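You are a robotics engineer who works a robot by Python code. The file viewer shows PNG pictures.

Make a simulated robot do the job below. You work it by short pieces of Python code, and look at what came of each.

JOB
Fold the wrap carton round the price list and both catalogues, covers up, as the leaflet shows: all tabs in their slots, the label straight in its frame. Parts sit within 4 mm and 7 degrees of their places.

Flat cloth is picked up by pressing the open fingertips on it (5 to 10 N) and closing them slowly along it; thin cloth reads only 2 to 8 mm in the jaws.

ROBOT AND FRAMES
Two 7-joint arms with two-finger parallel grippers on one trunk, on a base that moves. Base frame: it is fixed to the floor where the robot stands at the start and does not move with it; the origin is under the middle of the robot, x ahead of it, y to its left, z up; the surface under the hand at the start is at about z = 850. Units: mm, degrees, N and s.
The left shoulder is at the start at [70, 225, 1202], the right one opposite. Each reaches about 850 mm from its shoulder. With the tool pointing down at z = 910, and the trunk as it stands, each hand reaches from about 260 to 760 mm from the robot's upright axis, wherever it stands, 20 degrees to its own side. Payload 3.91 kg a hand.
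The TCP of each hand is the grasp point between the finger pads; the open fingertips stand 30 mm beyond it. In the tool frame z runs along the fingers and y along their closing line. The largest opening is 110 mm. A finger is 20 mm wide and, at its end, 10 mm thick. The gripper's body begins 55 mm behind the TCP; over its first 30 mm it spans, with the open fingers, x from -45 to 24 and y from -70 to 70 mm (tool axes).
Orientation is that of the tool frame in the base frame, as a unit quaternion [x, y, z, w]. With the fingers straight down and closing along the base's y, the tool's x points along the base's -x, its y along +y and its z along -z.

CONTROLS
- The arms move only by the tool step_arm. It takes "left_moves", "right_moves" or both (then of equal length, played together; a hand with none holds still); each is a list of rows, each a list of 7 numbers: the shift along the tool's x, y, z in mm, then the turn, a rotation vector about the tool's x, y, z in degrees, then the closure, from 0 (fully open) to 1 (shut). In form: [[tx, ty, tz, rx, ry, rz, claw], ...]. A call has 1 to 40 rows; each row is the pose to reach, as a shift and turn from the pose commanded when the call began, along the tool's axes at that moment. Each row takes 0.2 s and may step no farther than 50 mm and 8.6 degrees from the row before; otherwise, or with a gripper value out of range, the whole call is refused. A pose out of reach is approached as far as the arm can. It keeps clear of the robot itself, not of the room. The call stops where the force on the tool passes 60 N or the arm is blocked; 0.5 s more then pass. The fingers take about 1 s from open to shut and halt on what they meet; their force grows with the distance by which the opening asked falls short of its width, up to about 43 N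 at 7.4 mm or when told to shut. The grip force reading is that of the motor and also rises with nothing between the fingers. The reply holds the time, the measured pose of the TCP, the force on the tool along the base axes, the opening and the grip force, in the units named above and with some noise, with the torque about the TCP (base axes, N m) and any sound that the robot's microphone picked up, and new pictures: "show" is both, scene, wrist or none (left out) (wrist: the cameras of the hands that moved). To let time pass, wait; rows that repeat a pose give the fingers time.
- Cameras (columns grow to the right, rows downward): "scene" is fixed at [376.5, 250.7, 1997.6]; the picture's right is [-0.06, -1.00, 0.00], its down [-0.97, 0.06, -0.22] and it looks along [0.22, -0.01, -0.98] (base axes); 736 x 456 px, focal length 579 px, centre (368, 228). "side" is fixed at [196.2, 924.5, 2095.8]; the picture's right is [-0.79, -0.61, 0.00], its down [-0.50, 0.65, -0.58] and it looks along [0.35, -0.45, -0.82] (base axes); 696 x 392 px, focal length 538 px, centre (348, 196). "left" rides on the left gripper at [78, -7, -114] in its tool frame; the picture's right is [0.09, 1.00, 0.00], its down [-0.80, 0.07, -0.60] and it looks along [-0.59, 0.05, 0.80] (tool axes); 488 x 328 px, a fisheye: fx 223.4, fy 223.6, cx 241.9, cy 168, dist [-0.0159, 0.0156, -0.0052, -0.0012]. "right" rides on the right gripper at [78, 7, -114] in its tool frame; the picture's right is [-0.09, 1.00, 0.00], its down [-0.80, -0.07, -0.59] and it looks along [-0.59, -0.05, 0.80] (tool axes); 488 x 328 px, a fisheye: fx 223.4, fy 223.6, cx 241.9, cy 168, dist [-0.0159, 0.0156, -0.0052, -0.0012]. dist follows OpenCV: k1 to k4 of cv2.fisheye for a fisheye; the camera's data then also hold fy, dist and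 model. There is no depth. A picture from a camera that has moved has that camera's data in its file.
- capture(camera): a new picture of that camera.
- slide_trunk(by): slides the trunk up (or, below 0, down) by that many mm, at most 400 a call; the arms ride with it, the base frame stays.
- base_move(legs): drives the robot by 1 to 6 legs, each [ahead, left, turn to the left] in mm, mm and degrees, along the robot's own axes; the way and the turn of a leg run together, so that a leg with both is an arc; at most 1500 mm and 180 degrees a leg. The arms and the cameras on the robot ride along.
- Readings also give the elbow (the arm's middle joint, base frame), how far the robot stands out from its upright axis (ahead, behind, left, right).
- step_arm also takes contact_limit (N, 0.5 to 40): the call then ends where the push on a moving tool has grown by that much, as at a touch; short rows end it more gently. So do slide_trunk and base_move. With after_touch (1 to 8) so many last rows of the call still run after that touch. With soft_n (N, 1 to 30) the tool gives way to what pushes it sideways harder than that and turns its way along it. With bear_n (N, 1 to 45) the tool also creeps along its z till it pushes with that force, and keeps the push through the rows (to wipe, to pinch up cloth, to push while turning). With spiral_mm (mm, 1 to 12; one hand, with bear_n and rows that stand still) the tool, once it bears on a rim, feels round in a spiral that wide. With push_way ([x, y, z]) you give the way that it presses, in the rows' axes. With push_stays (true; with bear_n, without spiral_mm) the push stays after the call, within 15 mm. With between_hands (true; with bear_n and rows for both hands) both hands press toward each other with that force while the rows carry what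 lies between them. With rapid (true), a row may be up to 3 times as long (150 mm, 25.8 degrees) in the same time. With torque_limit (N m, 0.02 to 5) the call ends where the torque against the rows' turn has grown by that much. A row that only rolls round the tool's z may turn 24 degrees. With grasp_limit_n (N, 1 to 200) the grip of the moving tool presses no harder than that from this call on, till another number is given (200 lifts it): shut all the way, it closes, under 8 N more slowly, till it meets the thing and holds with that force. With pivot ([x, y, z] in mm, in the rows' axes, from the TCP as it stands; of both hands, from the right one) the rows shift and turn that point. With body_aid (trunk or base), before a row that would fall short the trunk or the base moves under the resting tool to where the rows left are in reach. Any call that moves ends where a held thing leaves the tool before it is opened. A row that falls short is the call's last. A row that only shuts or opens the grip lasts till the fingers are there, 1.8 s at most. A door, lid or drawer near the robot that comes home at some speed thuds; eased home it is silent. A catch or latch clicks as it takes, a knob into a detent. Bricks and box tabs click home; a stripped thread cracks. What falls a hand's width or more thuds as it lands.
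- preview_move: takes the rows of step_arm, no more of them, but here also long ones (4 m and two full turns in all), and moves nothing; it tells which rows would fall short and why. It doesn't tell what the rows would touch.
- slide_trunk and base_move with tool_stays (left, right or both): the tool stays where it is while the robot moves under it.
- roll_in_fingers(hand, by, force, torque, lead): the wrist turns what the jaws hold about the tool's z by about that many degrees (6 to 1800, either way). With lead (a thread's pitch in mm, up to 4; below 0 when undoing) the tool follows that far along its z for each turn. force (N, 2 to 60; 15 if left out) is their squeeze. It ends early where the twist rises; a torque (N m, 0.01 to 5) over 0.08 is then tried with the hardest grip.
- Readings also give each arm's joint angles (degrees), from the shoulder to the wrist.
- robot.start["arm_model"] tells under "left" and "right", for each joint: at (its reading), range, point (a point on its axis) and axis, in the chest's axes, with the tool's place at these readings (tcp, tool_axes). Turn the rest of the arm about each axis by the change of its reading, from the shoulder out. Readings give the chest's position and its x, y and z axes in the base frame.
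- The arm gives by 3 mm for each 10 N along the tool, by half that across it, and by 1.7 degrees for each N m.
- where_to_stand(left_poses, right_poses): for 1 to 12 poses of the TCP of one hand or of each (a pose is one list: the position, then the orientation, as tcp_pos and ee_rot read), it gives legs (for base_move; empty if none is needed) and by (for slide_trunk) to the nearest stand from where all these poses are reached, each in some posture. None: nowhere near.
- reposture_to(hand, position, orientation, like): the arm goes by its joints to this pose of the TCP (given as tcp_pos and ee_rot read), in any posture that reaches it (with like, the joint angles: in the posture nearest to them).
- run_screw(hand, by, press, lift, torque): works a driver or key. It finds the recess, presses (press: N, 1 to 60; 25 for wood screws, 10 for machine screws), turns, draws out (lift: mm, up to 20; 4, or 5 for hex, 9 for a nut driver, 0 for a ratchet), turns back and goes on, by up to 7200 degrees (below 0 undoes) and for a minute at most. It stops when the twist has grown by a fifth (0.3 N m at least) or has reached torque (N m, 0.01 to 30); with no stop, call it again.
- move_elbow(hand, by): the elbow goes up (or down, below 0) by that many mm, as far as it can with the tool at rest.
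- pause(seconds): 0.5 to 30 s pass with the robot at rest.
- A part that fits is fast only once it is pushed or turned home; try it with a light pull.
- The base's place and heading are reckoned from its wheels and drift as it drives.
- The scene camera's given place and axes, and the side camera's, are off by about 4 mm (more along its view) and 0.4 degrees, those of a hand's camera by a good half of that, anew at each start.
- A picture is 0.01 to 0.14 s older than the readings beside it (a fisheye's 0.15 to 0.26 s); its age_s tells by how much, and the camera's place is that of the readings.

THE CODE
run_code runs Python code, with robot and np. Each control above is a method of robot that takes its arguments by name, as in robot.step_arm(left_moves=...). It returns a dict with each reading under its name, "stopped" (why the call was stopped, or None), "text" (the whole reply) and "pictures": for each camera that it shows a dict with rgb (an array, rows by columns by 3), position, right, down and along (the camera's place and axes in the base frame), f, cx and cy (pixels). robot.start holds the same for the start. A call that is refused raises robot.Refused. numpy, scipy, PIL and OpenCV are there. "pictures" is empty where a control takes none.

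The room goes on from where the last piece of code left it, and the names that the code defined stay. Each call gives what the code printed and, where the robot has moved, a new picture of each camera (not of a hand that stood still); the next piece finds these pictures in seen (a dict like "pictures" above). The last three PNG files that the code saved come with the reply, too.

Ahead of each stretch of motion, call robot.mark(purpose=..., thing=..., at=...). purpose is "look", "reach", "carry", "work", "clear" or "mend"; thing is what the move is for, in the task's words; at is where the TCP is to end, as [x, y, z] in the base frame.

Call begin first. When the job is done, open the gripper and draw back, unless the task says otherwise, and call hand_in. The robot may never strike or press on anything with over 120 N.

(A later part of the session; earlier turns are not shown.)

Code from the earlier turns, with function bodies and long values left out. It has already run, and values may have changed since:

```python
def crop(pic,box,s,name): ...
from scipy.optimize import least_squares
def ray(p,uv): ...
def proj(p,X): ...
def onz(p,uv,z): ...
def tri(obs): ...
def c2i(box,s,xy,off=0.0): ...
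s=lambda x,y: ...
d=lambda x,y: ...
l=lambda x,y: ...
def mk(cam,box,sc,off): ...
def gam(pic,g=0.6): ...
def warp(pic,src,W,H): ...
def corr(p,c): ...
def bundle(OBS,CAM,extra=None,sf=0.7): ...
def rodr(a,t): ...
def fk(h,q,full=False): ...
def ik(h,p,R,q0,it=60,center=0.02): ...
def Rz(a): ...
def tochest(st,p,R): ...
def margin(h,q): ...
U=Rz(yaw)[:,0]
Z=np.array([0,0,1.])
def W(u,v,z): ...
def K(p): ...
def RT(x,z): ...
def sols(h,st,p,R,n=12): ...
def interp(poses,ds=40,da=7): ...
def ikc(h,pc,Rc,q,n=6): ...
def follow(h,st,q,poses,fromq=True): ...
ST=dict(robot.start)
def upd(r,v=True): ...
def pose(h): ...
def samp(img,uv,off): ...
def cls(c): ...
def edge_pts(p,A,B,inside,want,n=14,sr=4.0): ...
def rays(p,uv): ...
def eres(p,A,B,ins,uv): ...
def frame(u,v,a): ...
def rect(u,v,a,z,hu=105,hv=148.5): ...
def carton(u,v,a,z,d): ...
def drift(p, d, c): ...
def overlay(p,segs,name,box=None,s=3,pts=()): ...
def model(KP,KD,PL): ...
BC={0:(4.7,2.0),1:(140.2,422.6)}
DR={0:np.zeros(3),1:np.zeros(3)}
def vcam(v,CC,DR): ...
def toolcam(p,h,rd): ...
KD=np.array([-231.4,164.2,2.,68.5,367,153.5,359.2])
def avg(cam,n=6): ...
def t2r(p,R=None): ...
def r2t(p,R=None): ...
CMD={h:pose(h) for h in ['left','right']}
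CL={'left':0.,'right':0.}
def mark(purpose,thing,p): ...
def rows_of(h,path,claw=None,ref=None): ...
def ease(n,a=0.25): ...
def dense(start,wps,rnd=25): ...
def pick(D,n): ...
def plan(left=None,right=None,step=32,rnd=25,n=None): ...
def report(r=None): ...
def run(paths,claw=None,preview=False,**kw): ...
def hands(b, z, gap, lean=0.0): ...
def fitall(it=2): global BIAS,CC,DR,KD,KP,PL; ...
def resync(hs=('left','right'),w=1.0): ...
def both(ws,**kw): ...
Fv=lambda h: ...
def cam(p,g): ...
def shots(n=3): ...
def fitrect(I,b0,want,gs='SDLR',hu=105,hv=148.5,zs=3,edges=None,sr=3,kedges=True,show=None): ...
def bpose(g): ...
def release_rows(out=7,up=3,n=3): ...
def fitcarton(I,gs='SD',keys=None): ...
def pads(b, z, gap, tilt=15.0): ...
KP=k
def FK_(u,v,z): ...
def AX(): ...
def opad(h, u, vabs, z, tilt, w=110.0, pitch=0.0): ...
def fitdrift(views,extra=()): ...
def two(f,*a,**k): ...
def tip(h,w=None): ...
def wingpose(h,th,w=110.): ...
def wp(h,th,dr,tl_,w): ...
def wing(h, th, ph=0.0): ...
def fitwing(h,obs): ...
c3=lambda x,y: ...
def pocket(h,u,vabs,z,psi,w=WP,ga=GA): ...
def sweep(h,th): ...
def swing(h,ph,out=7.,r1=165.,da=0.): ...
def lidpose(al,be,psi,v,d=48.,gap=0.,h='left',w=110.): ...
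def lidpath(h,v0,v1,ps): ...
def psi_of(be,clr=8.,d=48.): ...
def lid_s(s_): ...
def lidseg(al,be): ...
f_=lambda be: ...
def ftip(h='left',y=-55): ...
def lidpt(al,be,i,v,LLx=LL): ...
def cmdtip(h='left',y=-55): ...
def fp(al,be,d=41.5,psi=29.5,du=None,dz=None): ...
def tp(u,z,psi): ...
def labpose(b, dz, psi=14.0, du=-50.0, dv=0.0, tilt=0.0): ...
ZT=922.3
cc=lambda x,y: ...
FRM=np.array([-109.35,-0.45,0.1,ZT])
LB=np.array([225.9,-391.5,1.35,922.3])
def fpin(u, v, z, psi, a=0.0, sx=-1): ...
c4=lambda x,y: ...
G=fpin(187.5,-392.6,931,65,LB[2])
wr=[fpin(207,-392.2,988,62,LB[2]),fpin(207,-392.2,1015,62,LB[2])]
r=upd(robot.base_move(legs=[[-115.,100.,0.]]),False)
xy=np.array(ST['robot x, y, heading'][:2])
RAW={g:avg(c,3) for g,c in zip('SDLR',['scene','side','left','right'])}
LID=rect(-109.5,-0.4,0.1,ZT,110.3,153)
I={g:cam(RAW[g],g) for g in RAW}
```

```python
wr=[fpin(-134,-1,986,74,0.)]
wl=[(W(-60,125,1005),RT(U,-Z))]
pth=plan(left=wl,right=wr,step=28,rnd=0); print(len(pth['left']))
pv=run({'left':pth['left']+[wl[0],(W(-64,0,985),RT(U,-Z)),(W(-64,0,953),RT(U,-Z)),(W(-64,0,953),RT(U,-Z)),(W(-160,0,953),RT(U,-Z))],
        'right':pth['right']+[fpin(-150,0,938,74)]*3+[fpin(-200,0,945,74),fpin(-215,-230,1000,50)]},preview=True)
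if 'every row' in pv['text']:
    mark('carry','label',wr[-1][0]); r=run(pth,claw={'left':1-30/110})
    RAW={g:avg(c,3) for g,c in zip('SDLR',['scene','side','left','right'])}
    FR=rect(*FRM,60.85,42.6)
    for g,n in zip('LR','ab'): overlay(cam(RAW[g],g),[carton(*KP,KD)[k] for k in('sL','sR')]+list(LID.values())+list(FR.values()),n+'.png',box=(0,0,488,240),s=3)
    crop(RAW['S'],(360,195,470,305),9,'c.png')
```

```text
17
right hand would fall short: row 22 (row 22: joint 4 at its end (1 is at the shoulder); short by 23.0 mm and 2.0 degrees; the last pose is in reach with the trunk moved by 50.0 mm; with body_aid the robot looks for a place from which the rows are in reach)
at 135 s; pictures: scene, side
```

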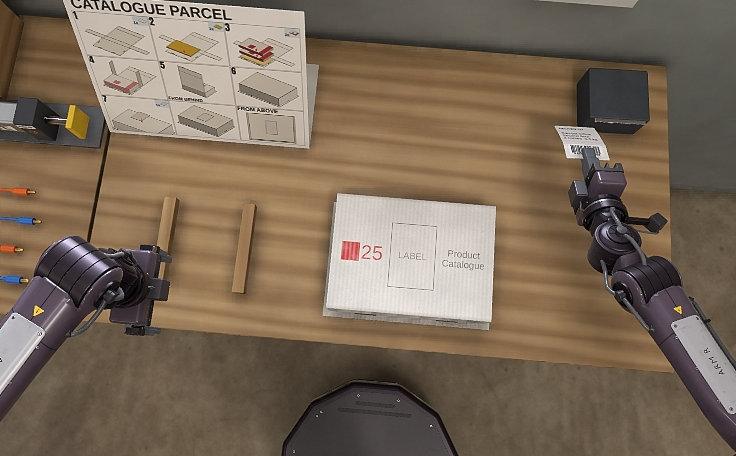

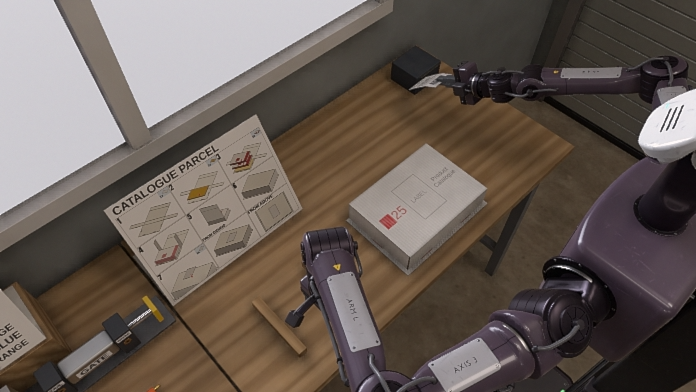

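```python
mark('carry','label',wr[-1][0]); r=run(pth,claw={'left':1-30/110})
RAW={g:avg(c,3) for g,c in zip('SDLR',['scene','side','left','right'])}
FR=rect(*FRM,60.85,42.6)
for g,n in zip('LR','ab'): overlay(cam(RAW[g],g),[carton(*KP,KD)[k] for k in('sL','sR')]+list(LID.values())+list(FR.values()),n+'.png',box=(0,0,488,240),s=3)
crop(RAW['S'],(360,195,470,305),9,'c.png')
```

```text
t 139.9 stopped: None ["left joints allow a turn about the tool's z of: [160.0, -210.0]", "right joints allow a turn about the tool's z of: [280.0, -80.0]"]
  l K [ -61.1  126.1 1004.1] cmd [ -60.  125. 1005.] drot [-0.2 -0.  -0.1] F [-0.2  0.1 -0.3] T [0.04, 0.01, 0.01] gap 29.6 0.1 q [107, 11, -127, 73, -62, 25, -27]
  r K [-162.6   -2.   995. ] cmd [-162.8   -1.   994.3] drot [ 0.1  0.3 -0.1] F [ 0.6 -0.4  0.2] T [-0.0, 0.01, -0.02] gap 0.0 30.9 q [25, 23, -87, 109, 84, -42, -85]
  chest [38.5, 253.1, 1301.7]
at 140 s; pictures: scene, right, left, side, a.png, b.png, c.png
```

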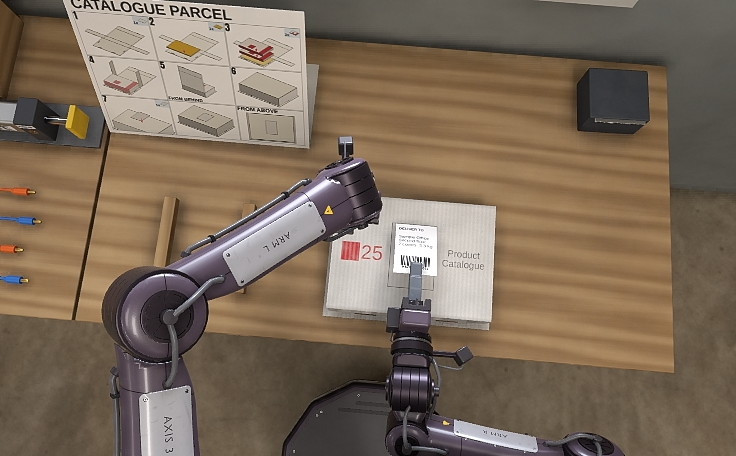

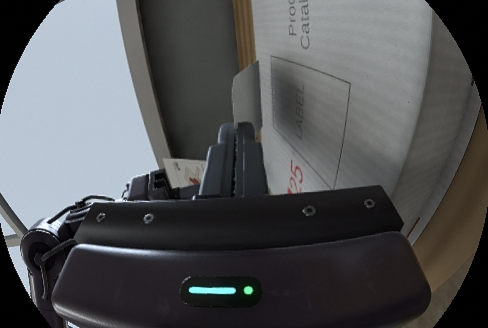

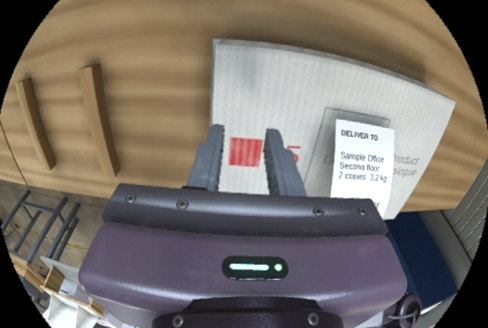

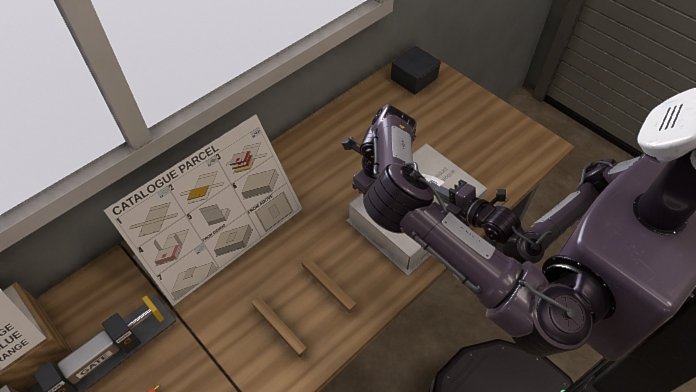

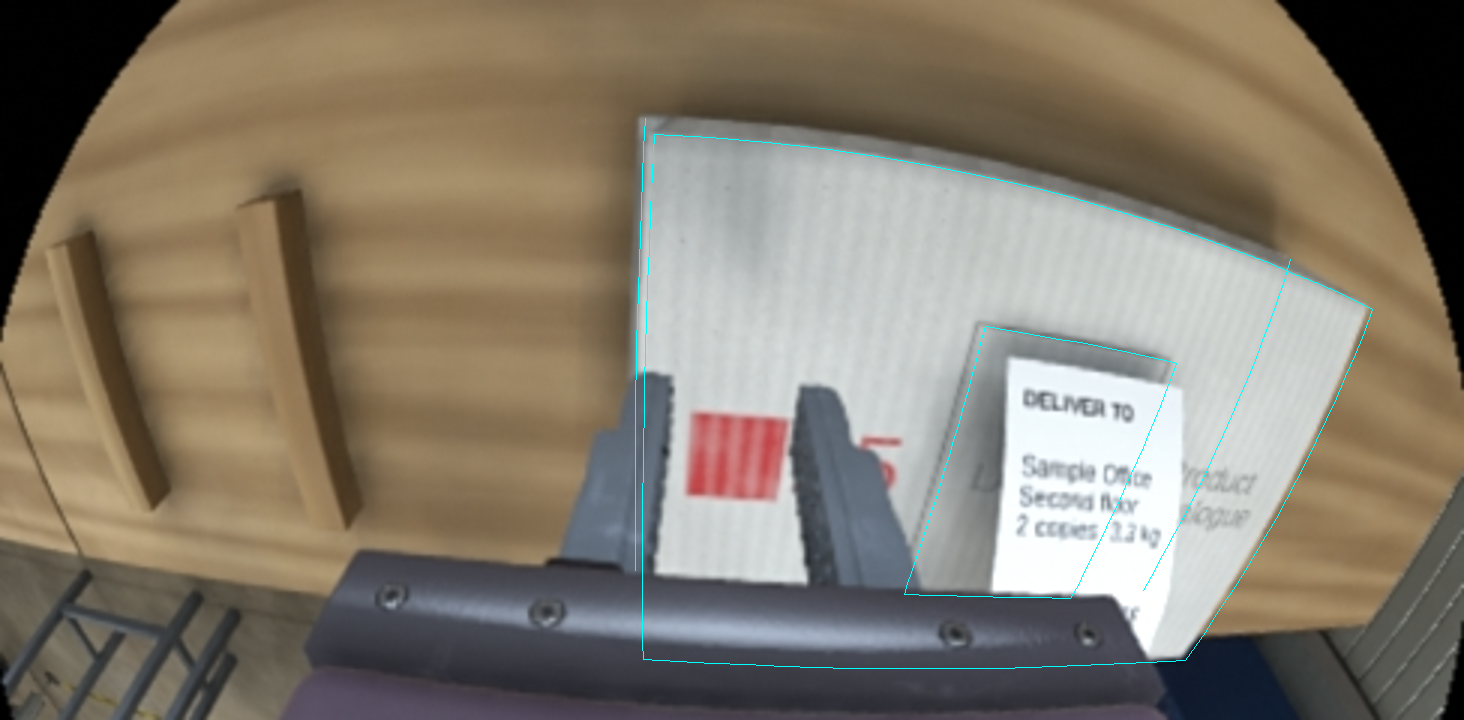

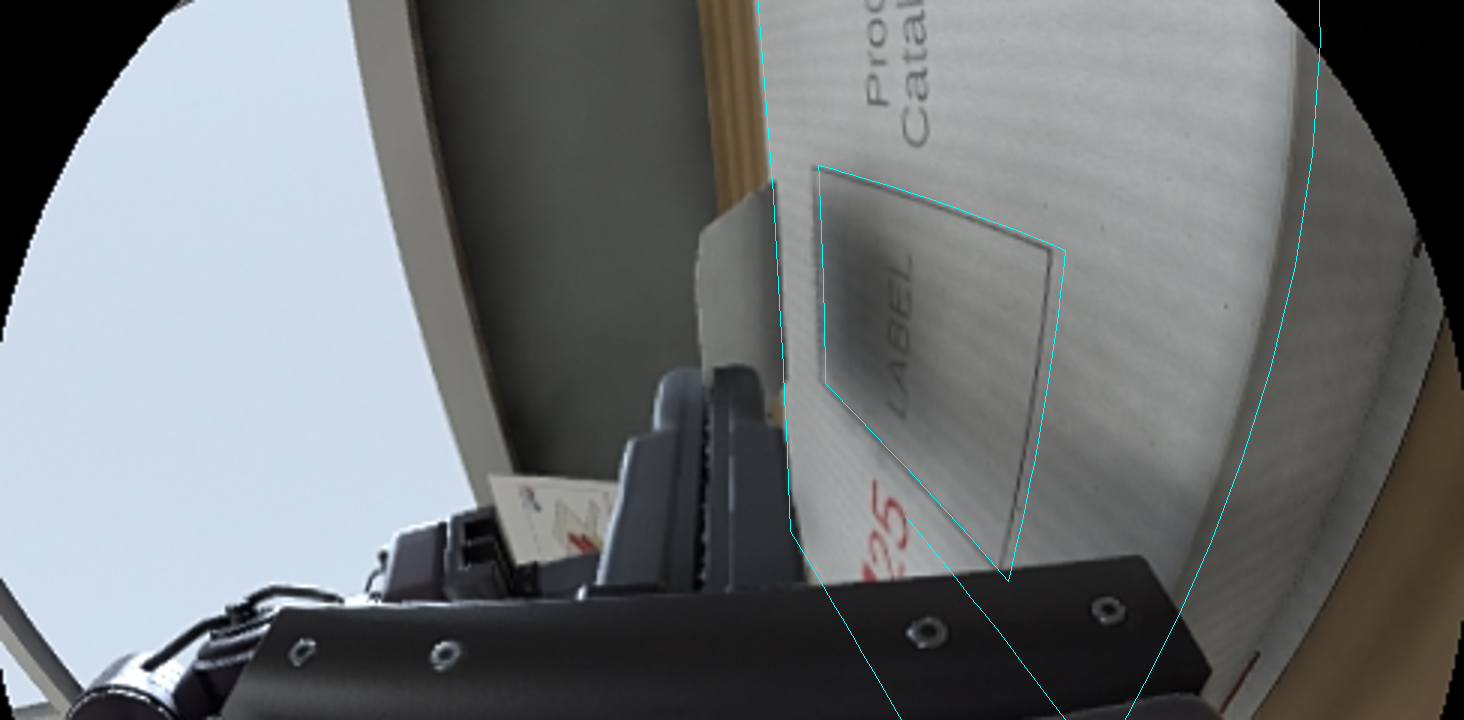

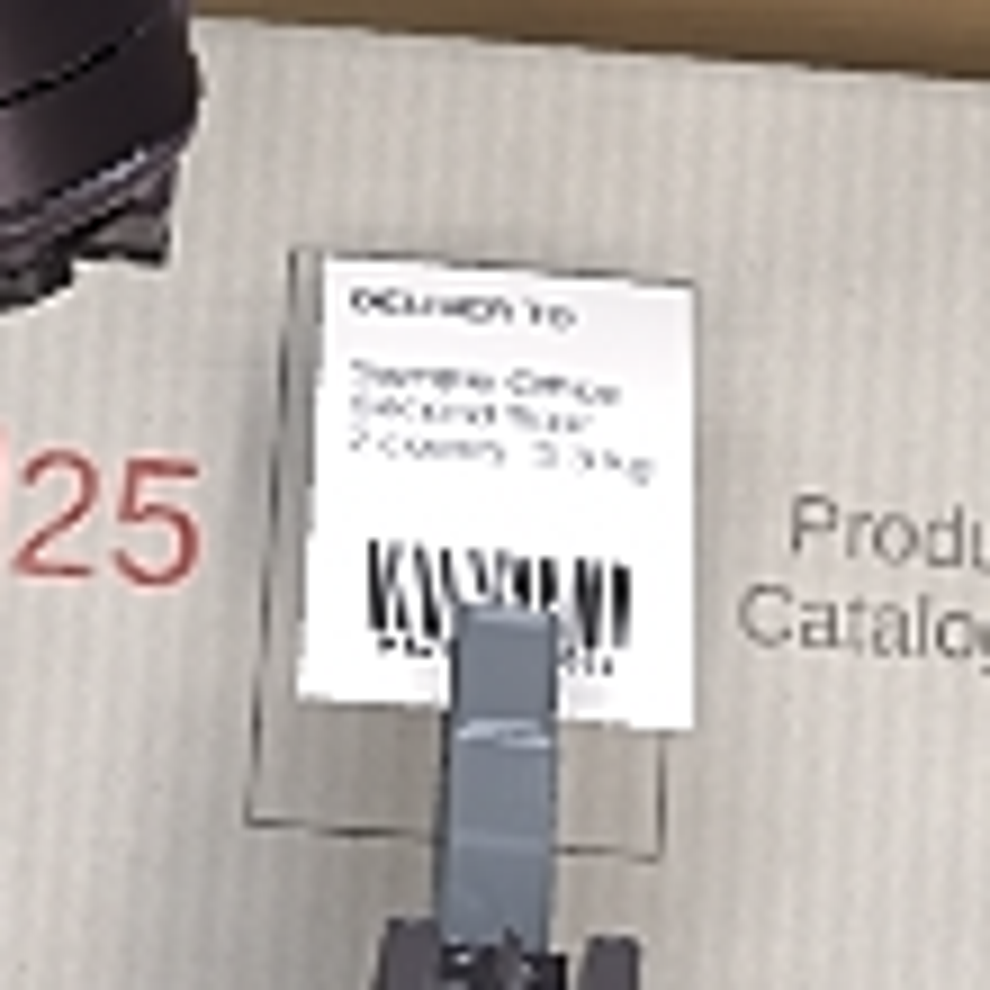

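```python
FC={'bl':W(-48.4,42.2,ZT),'br':W(-48.4,-42.9,ZT),'fr':W(-170.2,-43.1,ZT),'fl':W(-170.2,42.0,ZT),'Lbl':W(0.4,152.6,ZT),'Lbr':W(1.0,-153.2,ZT),'Lfr':W(-219.4,-153.6,ZT)}
def pnp(p,obs,sg=(4,4,4,.4,.4,.4)):
    o=least_squares(lambda z:np.r_[np.concatenate([(proj(corr(p,z),FC[k])-np.array(uv))/.5 for k,uv in obs.items()]),z/np.array(sg)],np.zeros(6))
    q=corr(p,o.x); print('shift',K(q['position'])-K(p['position']),o.x[3:].round(2).tolist(),'res',np.abs(o.fun[:-6]).max().round(1)); return q
I={g:cam(RAW[g],g) for g in RAW}
Lq=pnp(I['L'],{'bl':c3(978,322),'br':c3(1172,360),'Lbl':c3(647,131),'Lbr':c3(1366,308),'Lfr':c3(1180,657)})
Rq=pnp(I['R'],{'br':c3(813,167),'fr':c3(1051,252),'bl':c3(820,382),'fl':c3(1000,578)})
c9=lambda x,y:c2i((360,195),9,(x,y))
for o in [[(I['S'],c9(324,256)),(Lq,c3(1008,357)),(Rq,c3(787,381))],[(I['S'],c9(693,286)),(Lq,c3(1182,388)),(Rq,c3(777,180))]]:
    X_,e=tri(o); print(K(X_),e)
for z in (988,992): print(K(onz(I['S'],c9(297,697),z)),K(onz(I['S'],c9(693,729),z)),K(onz(I['S'],c9(507,608),z+4)))
print(ftip('right',0))
```

```text
shift [-0.6 -1.2  0.3] [-0.16, 0.38, -0.05] res 1.0
shift [-2.7 -1.4 -1.2] [-0.13, -0.07, 0.12] res 0.7
[-53.   36.1 938. ] [0.1, 0.1, 0.1]
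[-52.8 -40.6 937.3] [0.7, 0.3, 0.4]
[-153.    36.2  988. ] [-152.5  -41.2  988. ] [-132.5   -3.1  992. ]
[-153.5   36.3  992. ] [-153.1  -40.8  992. ] [-133.2   -2.9  996. ]
[-133.8   -2.1  986.6]
at 140 s; pictures: none, as the robot has not moved
```

```python
seq=[fpin(-133.6,0,983,74),fpin(-133.3,0.8,978,74),fpin(-133.3,0.8,974,74),fpin(-133.3,0.8,971.5,74)]
for h_ in (45,40,34,28,22,17.5,15):
    seq.append(fpin(-133.3-(np.sqrt(95.5**2-h_**2)-82.6),0.8,971.5-(48-h_),74))
mark('carry','label',seq[-1][0]); r=run({'right':seq}); print(ftip('right',0))
I=shots(3)
crop(I['L'],(290,85,430,215),8,'a.png'); crop(gam(I['R'],.7),(170,0,370,200),5,'b.png'); crop(I['S'],(360,195,470,305),9,'c.png')
```

```text
t 142.6 stopped: None ["right joints allow a turn about the tool's z of: [240.0, -90.0]"]
  l K [ -61.6  125.  1004. ] cmd [ -60.  125. 1005.] drot [-0.2 -0.  -0.1] F [-0.1  0.5 -0.6] T [-0.01, 0.01, -0.01] gap 29.6 0.1 q [107, 11, -127, 73, -62, 25, -27]
  r K [-172.4    0.2  945.5] cmd [-173.9    0.8  946.8] drot [ 0.1  0.3 -0.1] F [-0.2 -0.1  0.3] T [-0.0, 0.01, 0.03] gap 0.0 30.9 q [7, 19, -72, 104, 70, -27, -83]
  chest [38.2, 253.0, 1301.8]
[-143.6    0.1  937.1]
at 143 s; pictures: scene, right, side, a.png, b.png, c.png
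```

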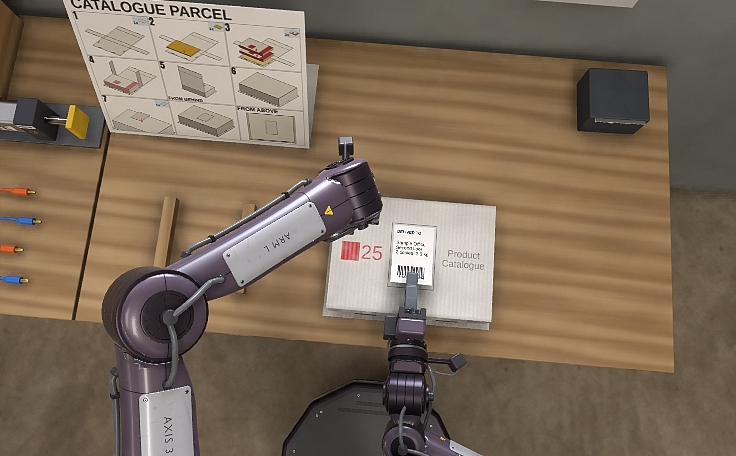

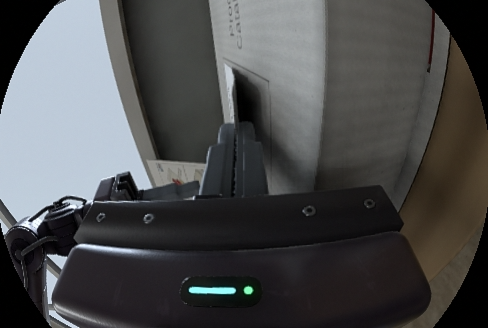

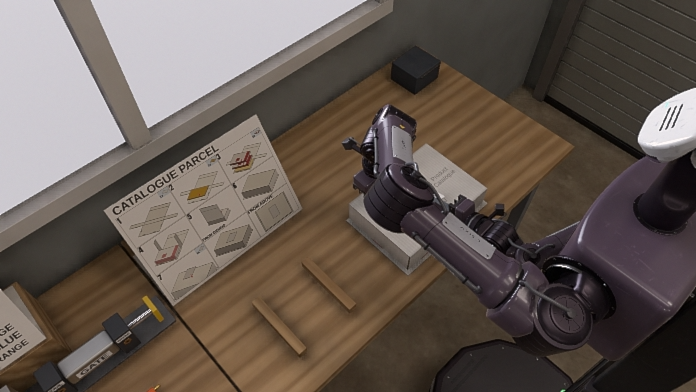

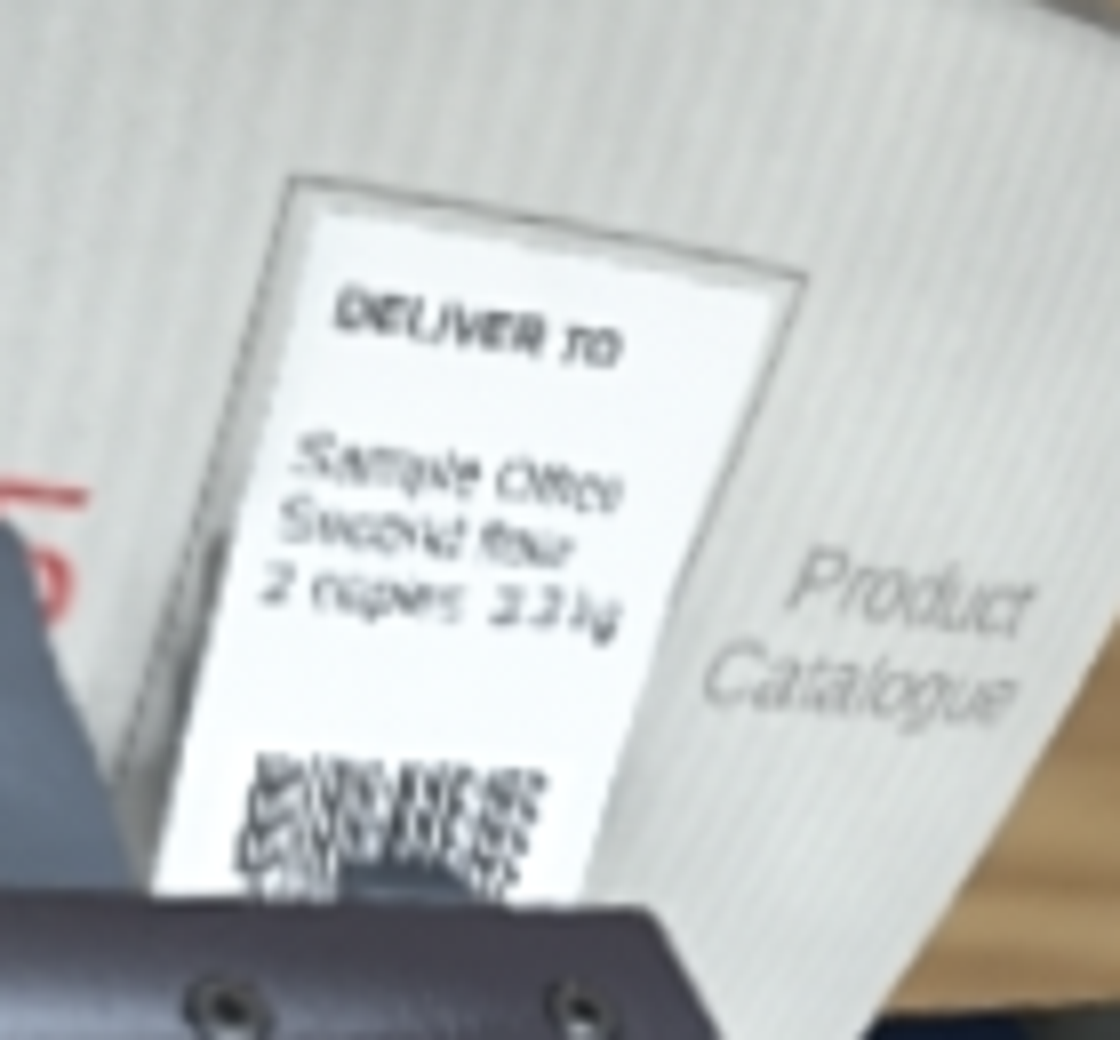

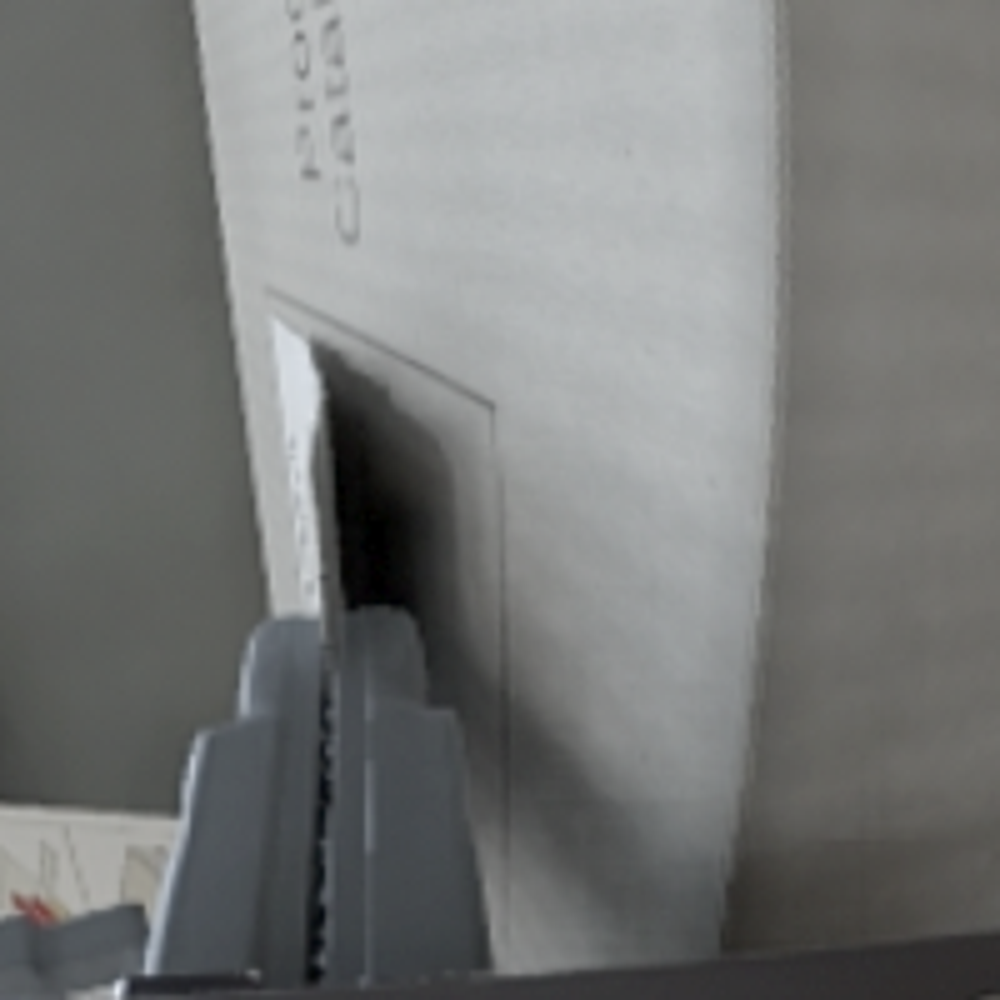

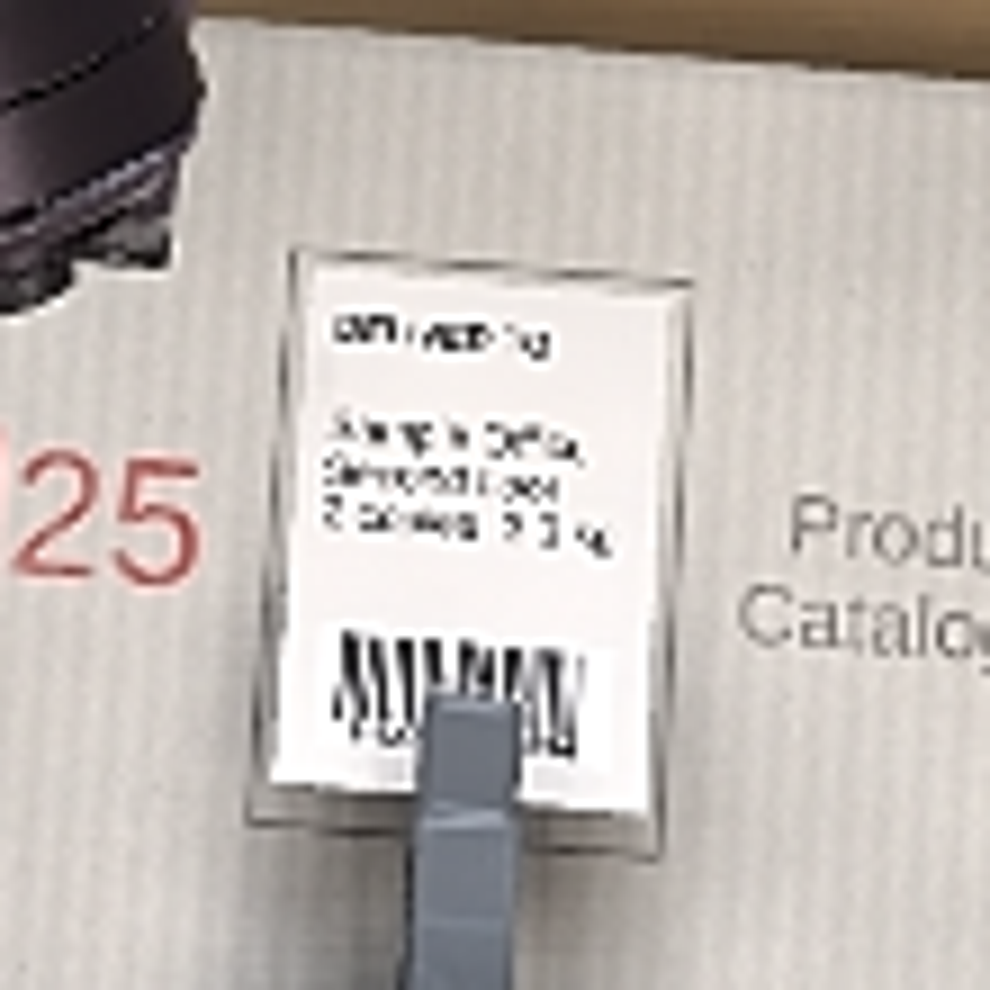

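```python
P=shots(3)
crop(P['S'],(360,195,470,305),9,'s.png')
from PIL import Image
Image.fromarray(np.uint8(P['R']['rgb'])).resize((1464,984),Image.LANCZOS).save('r.png')
Image.fromarray(np.uint8(P['L']['rgb'])).resize((1464,984),Image.LANCZOS).save('l.png')
print({h:(K(CMD[h][0]),CL[h]) for h in CMD})
```

```text
{'left': (array([ -66.3,  111.1, 1005. ]), 0.7272727272727273), 'right': (array([-180.7,  -12.7,  946.8]), 1.0)}
at 143 s; pictures: s.png, r.png, l.png
```

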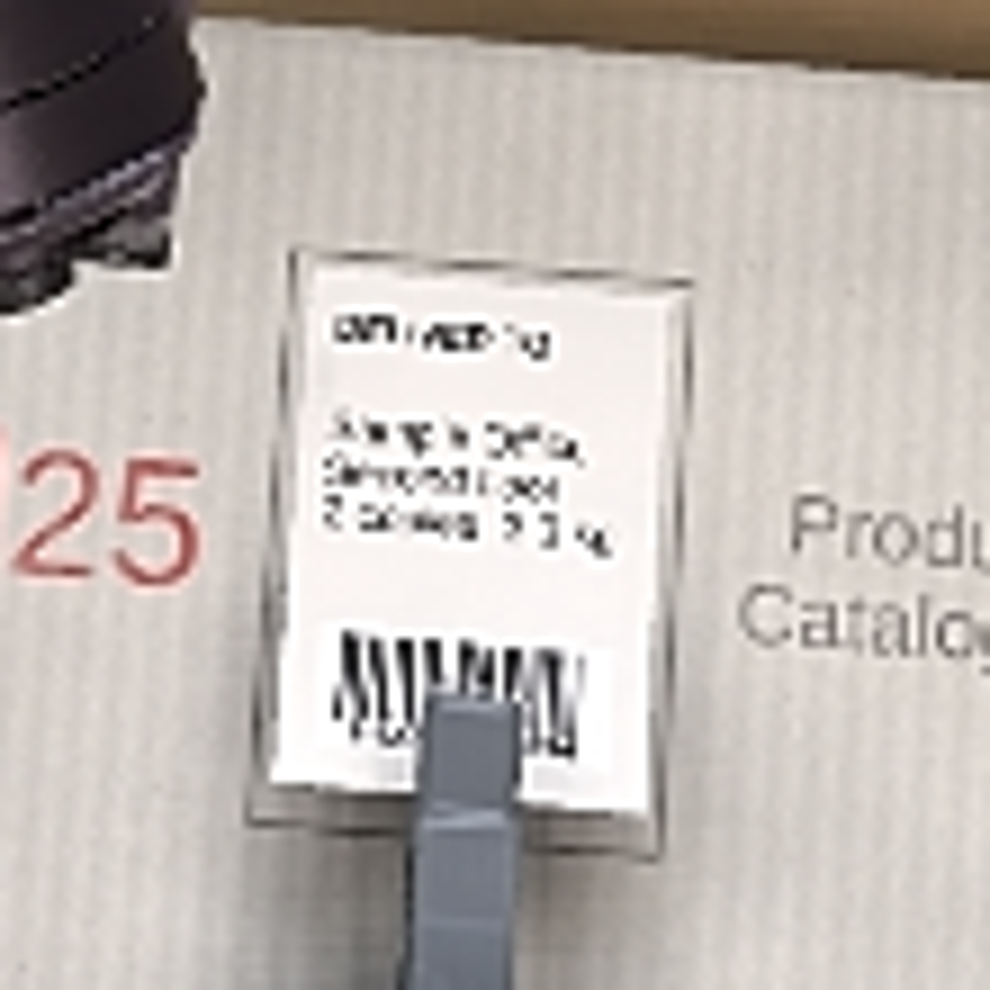

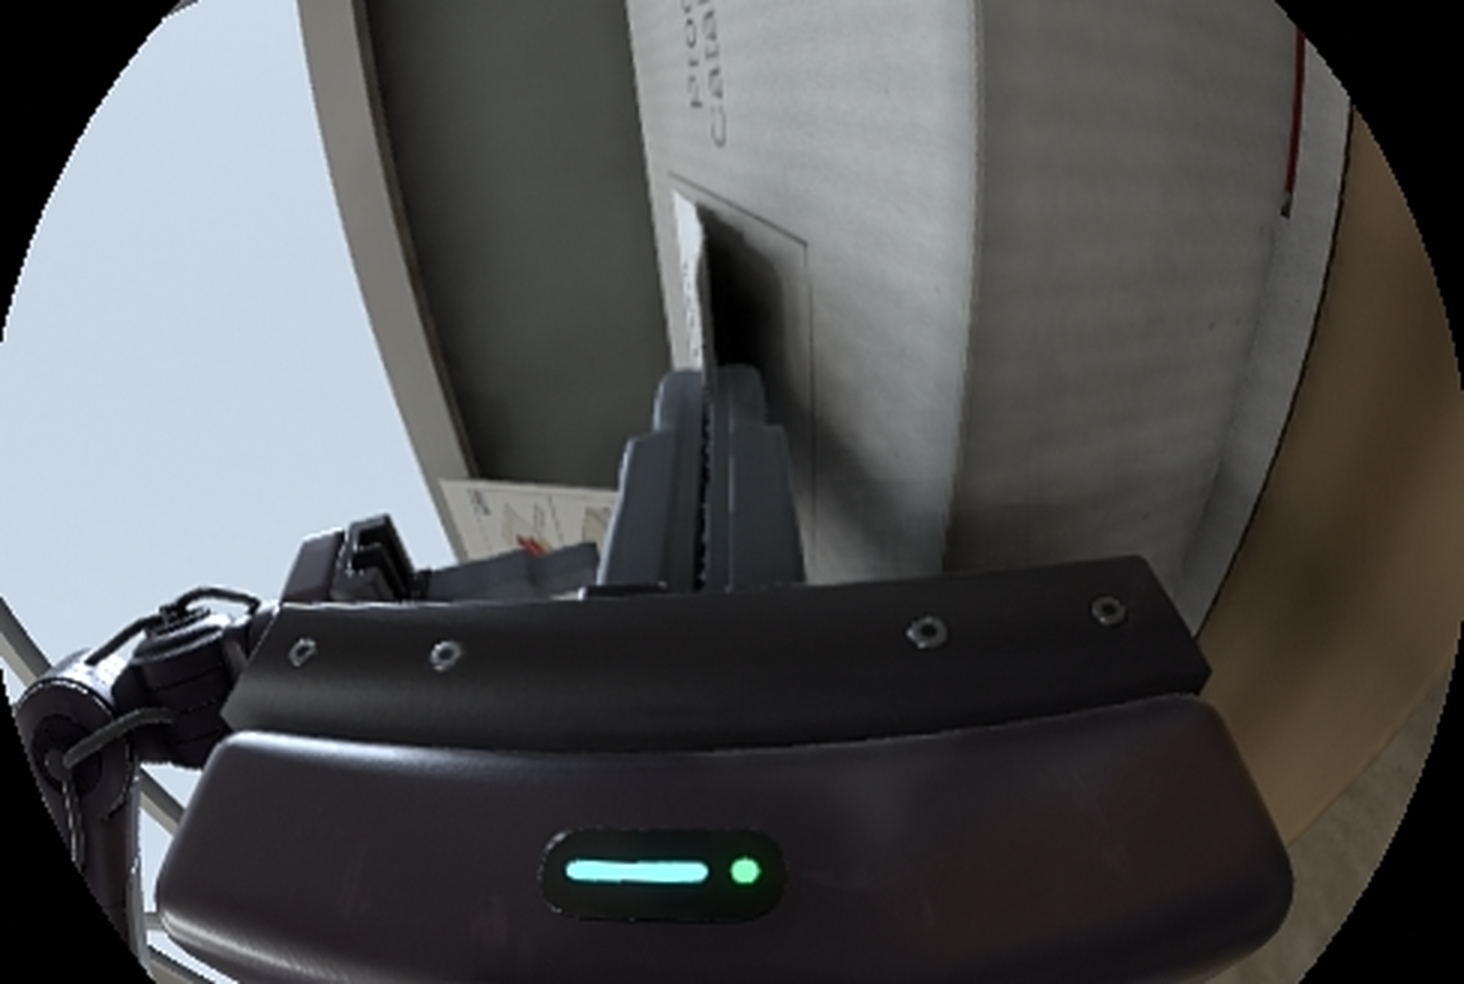

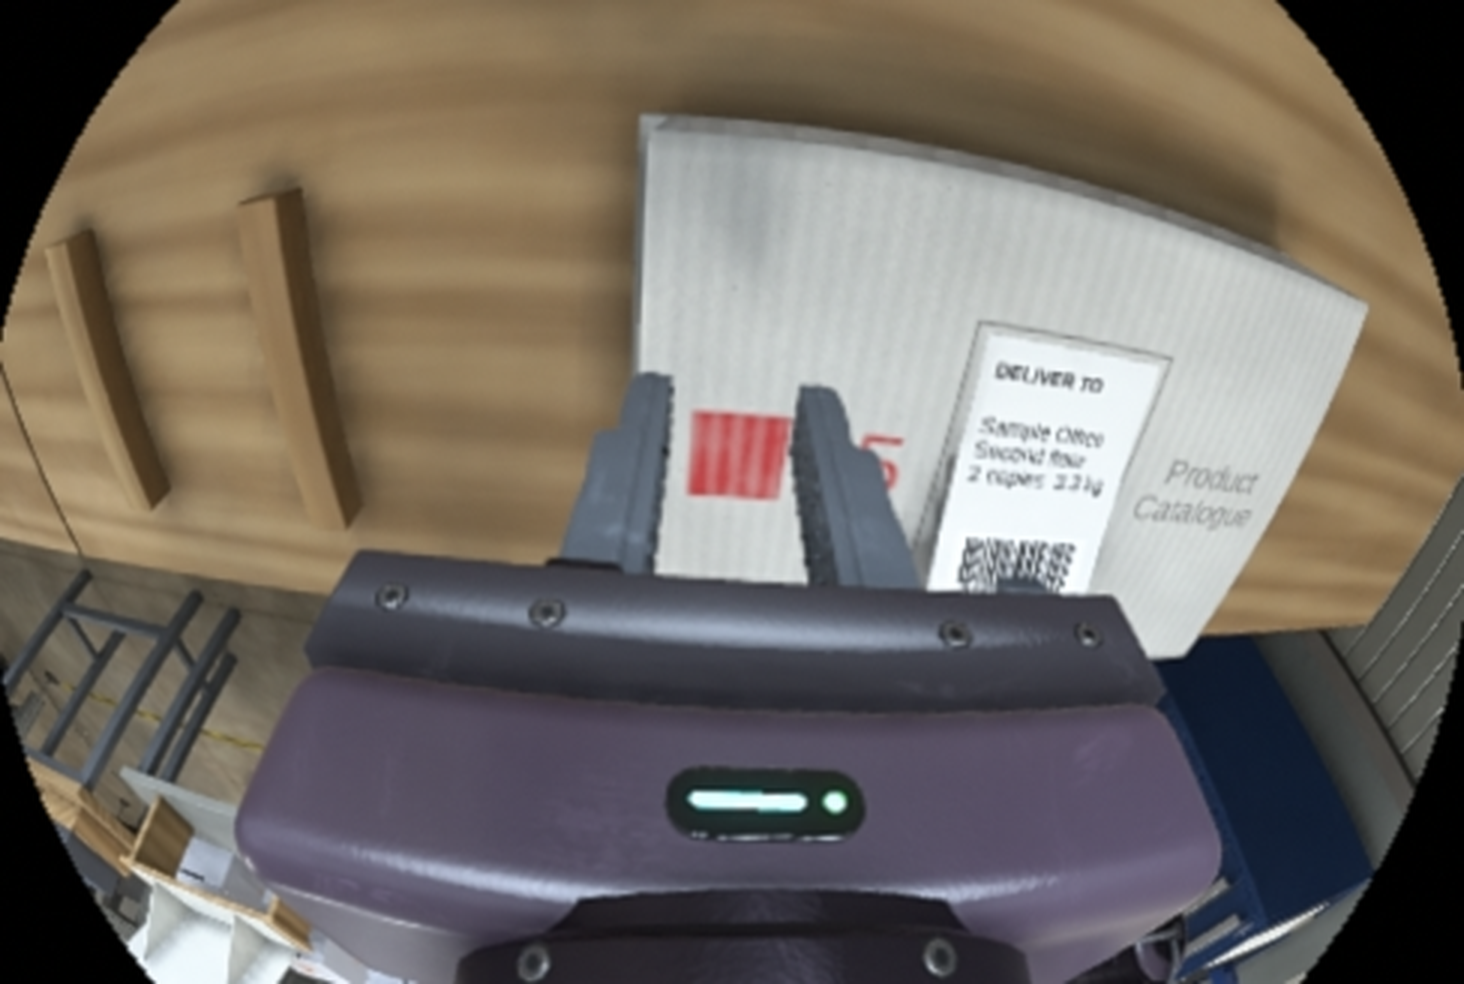

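```python
RD=RT(U,-Z)
mark('work','label',W(-64,-0.4,952))
pl=plan(left=[(W(-64,-0.4,990),RD),(W(-64,-0.4,959),RD)],step=26,rnd=28)
n=len(pl['left']); print(n)
c16=1-16/110
r=run(pl,claw={'left':list(np.linspace(CL['left'],c16,n))})
print('tip',ftip('left',0),'F',Fv('left'))
F0=Fv('left').copy()
r=run({'left':[(W(-64,-0.4,z),RD) for z in (957,955,953.5,952.3,951.2,950.2,949.4)]},contact_limit=7)
print('tip',ftip('left',0),'F',Fv('left'),'R',Fv('right'))
P=shots(3)
crop(P['S'],(360,195,470,305),9,'s.png')
Image.fromarray(np.uint8(P['R']['rgb'])).resize((1464,984),Image.LANCZOS).save('r.png')
Image.fromarray(np.uint8(P['L']['rgb'])).resize((1464,984),Image.LANCZOS).save('l.png')
```

```text
7
t 144.8 stopped: None ["left joints allow a turn about the tool's z of: [170.0, -210.0]"]
  l K [-64.9  -0.8 957.5] cmd [-64.   -0.4 959. ] drot [ 0.1 -0.2 -0. ] F [-0.3 -0.  -0.2] T [-0.01, 0.03, 0.0] gap 15.9 0.0 q [97, -10, -126, 52, -62, 27, -22]
  r K [-173.    -0.4  946.6] cmd [-173.9    0.8  946.8] drot [ 0.1  0.3 -0.1] F [-0.3  0.7  0. ] T [0.0, -0.01, -0.04] gap 0.0 31.2 q [7, 19, -72, 104, 70, -27, -83]
  chest [38.5, 253.2, 1302.9]
tip [-64.8  -0.7 927.5] F [-0.3 -0.  -0.2]
t 146.4 stopped: stopped in row 5 (left hand): the force on the tool changed by as much as was asked; the commanded pose now lies on the row's line, as far along as the tool got ["left joints allow a turn about the tool's z of: [170.0, -210.0]", "stopped in row 5 (left hand): the force on the tool changed by as much as was asked; the commanded pose now lies on the row's line, as far along as the tool got"]
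  l K [-65.9   0.6 953.3] cmd [-65.9   0.6 953.3] drot [0. 0. 0.] F [0.6 0.1 0.5] T [0.0, -0.01, 0.0] gap 15.9 0.0 q [96, -10, -127, 52, -62, 27, -23]
  r K [-172.8   -0.3  946.7] cmd [-173.9    0.8  946.8] drot [ 0.1  0.3 -0.1] F [-0.8  0.2  0.4] T [-0.01, -0.0, 0.01] gap 0.0 30.9 q [7, 19, -72, 104, 70, -27, -83]
  chest [38.6, 253.2, 1302.9]
tip [-65.8   0.7 923.3] F [0.6 0.1 0.5] R [-0.8  0.2  0.4]
at 146 s; pictures: scene, left, side, s.png, r.png, l.png
```

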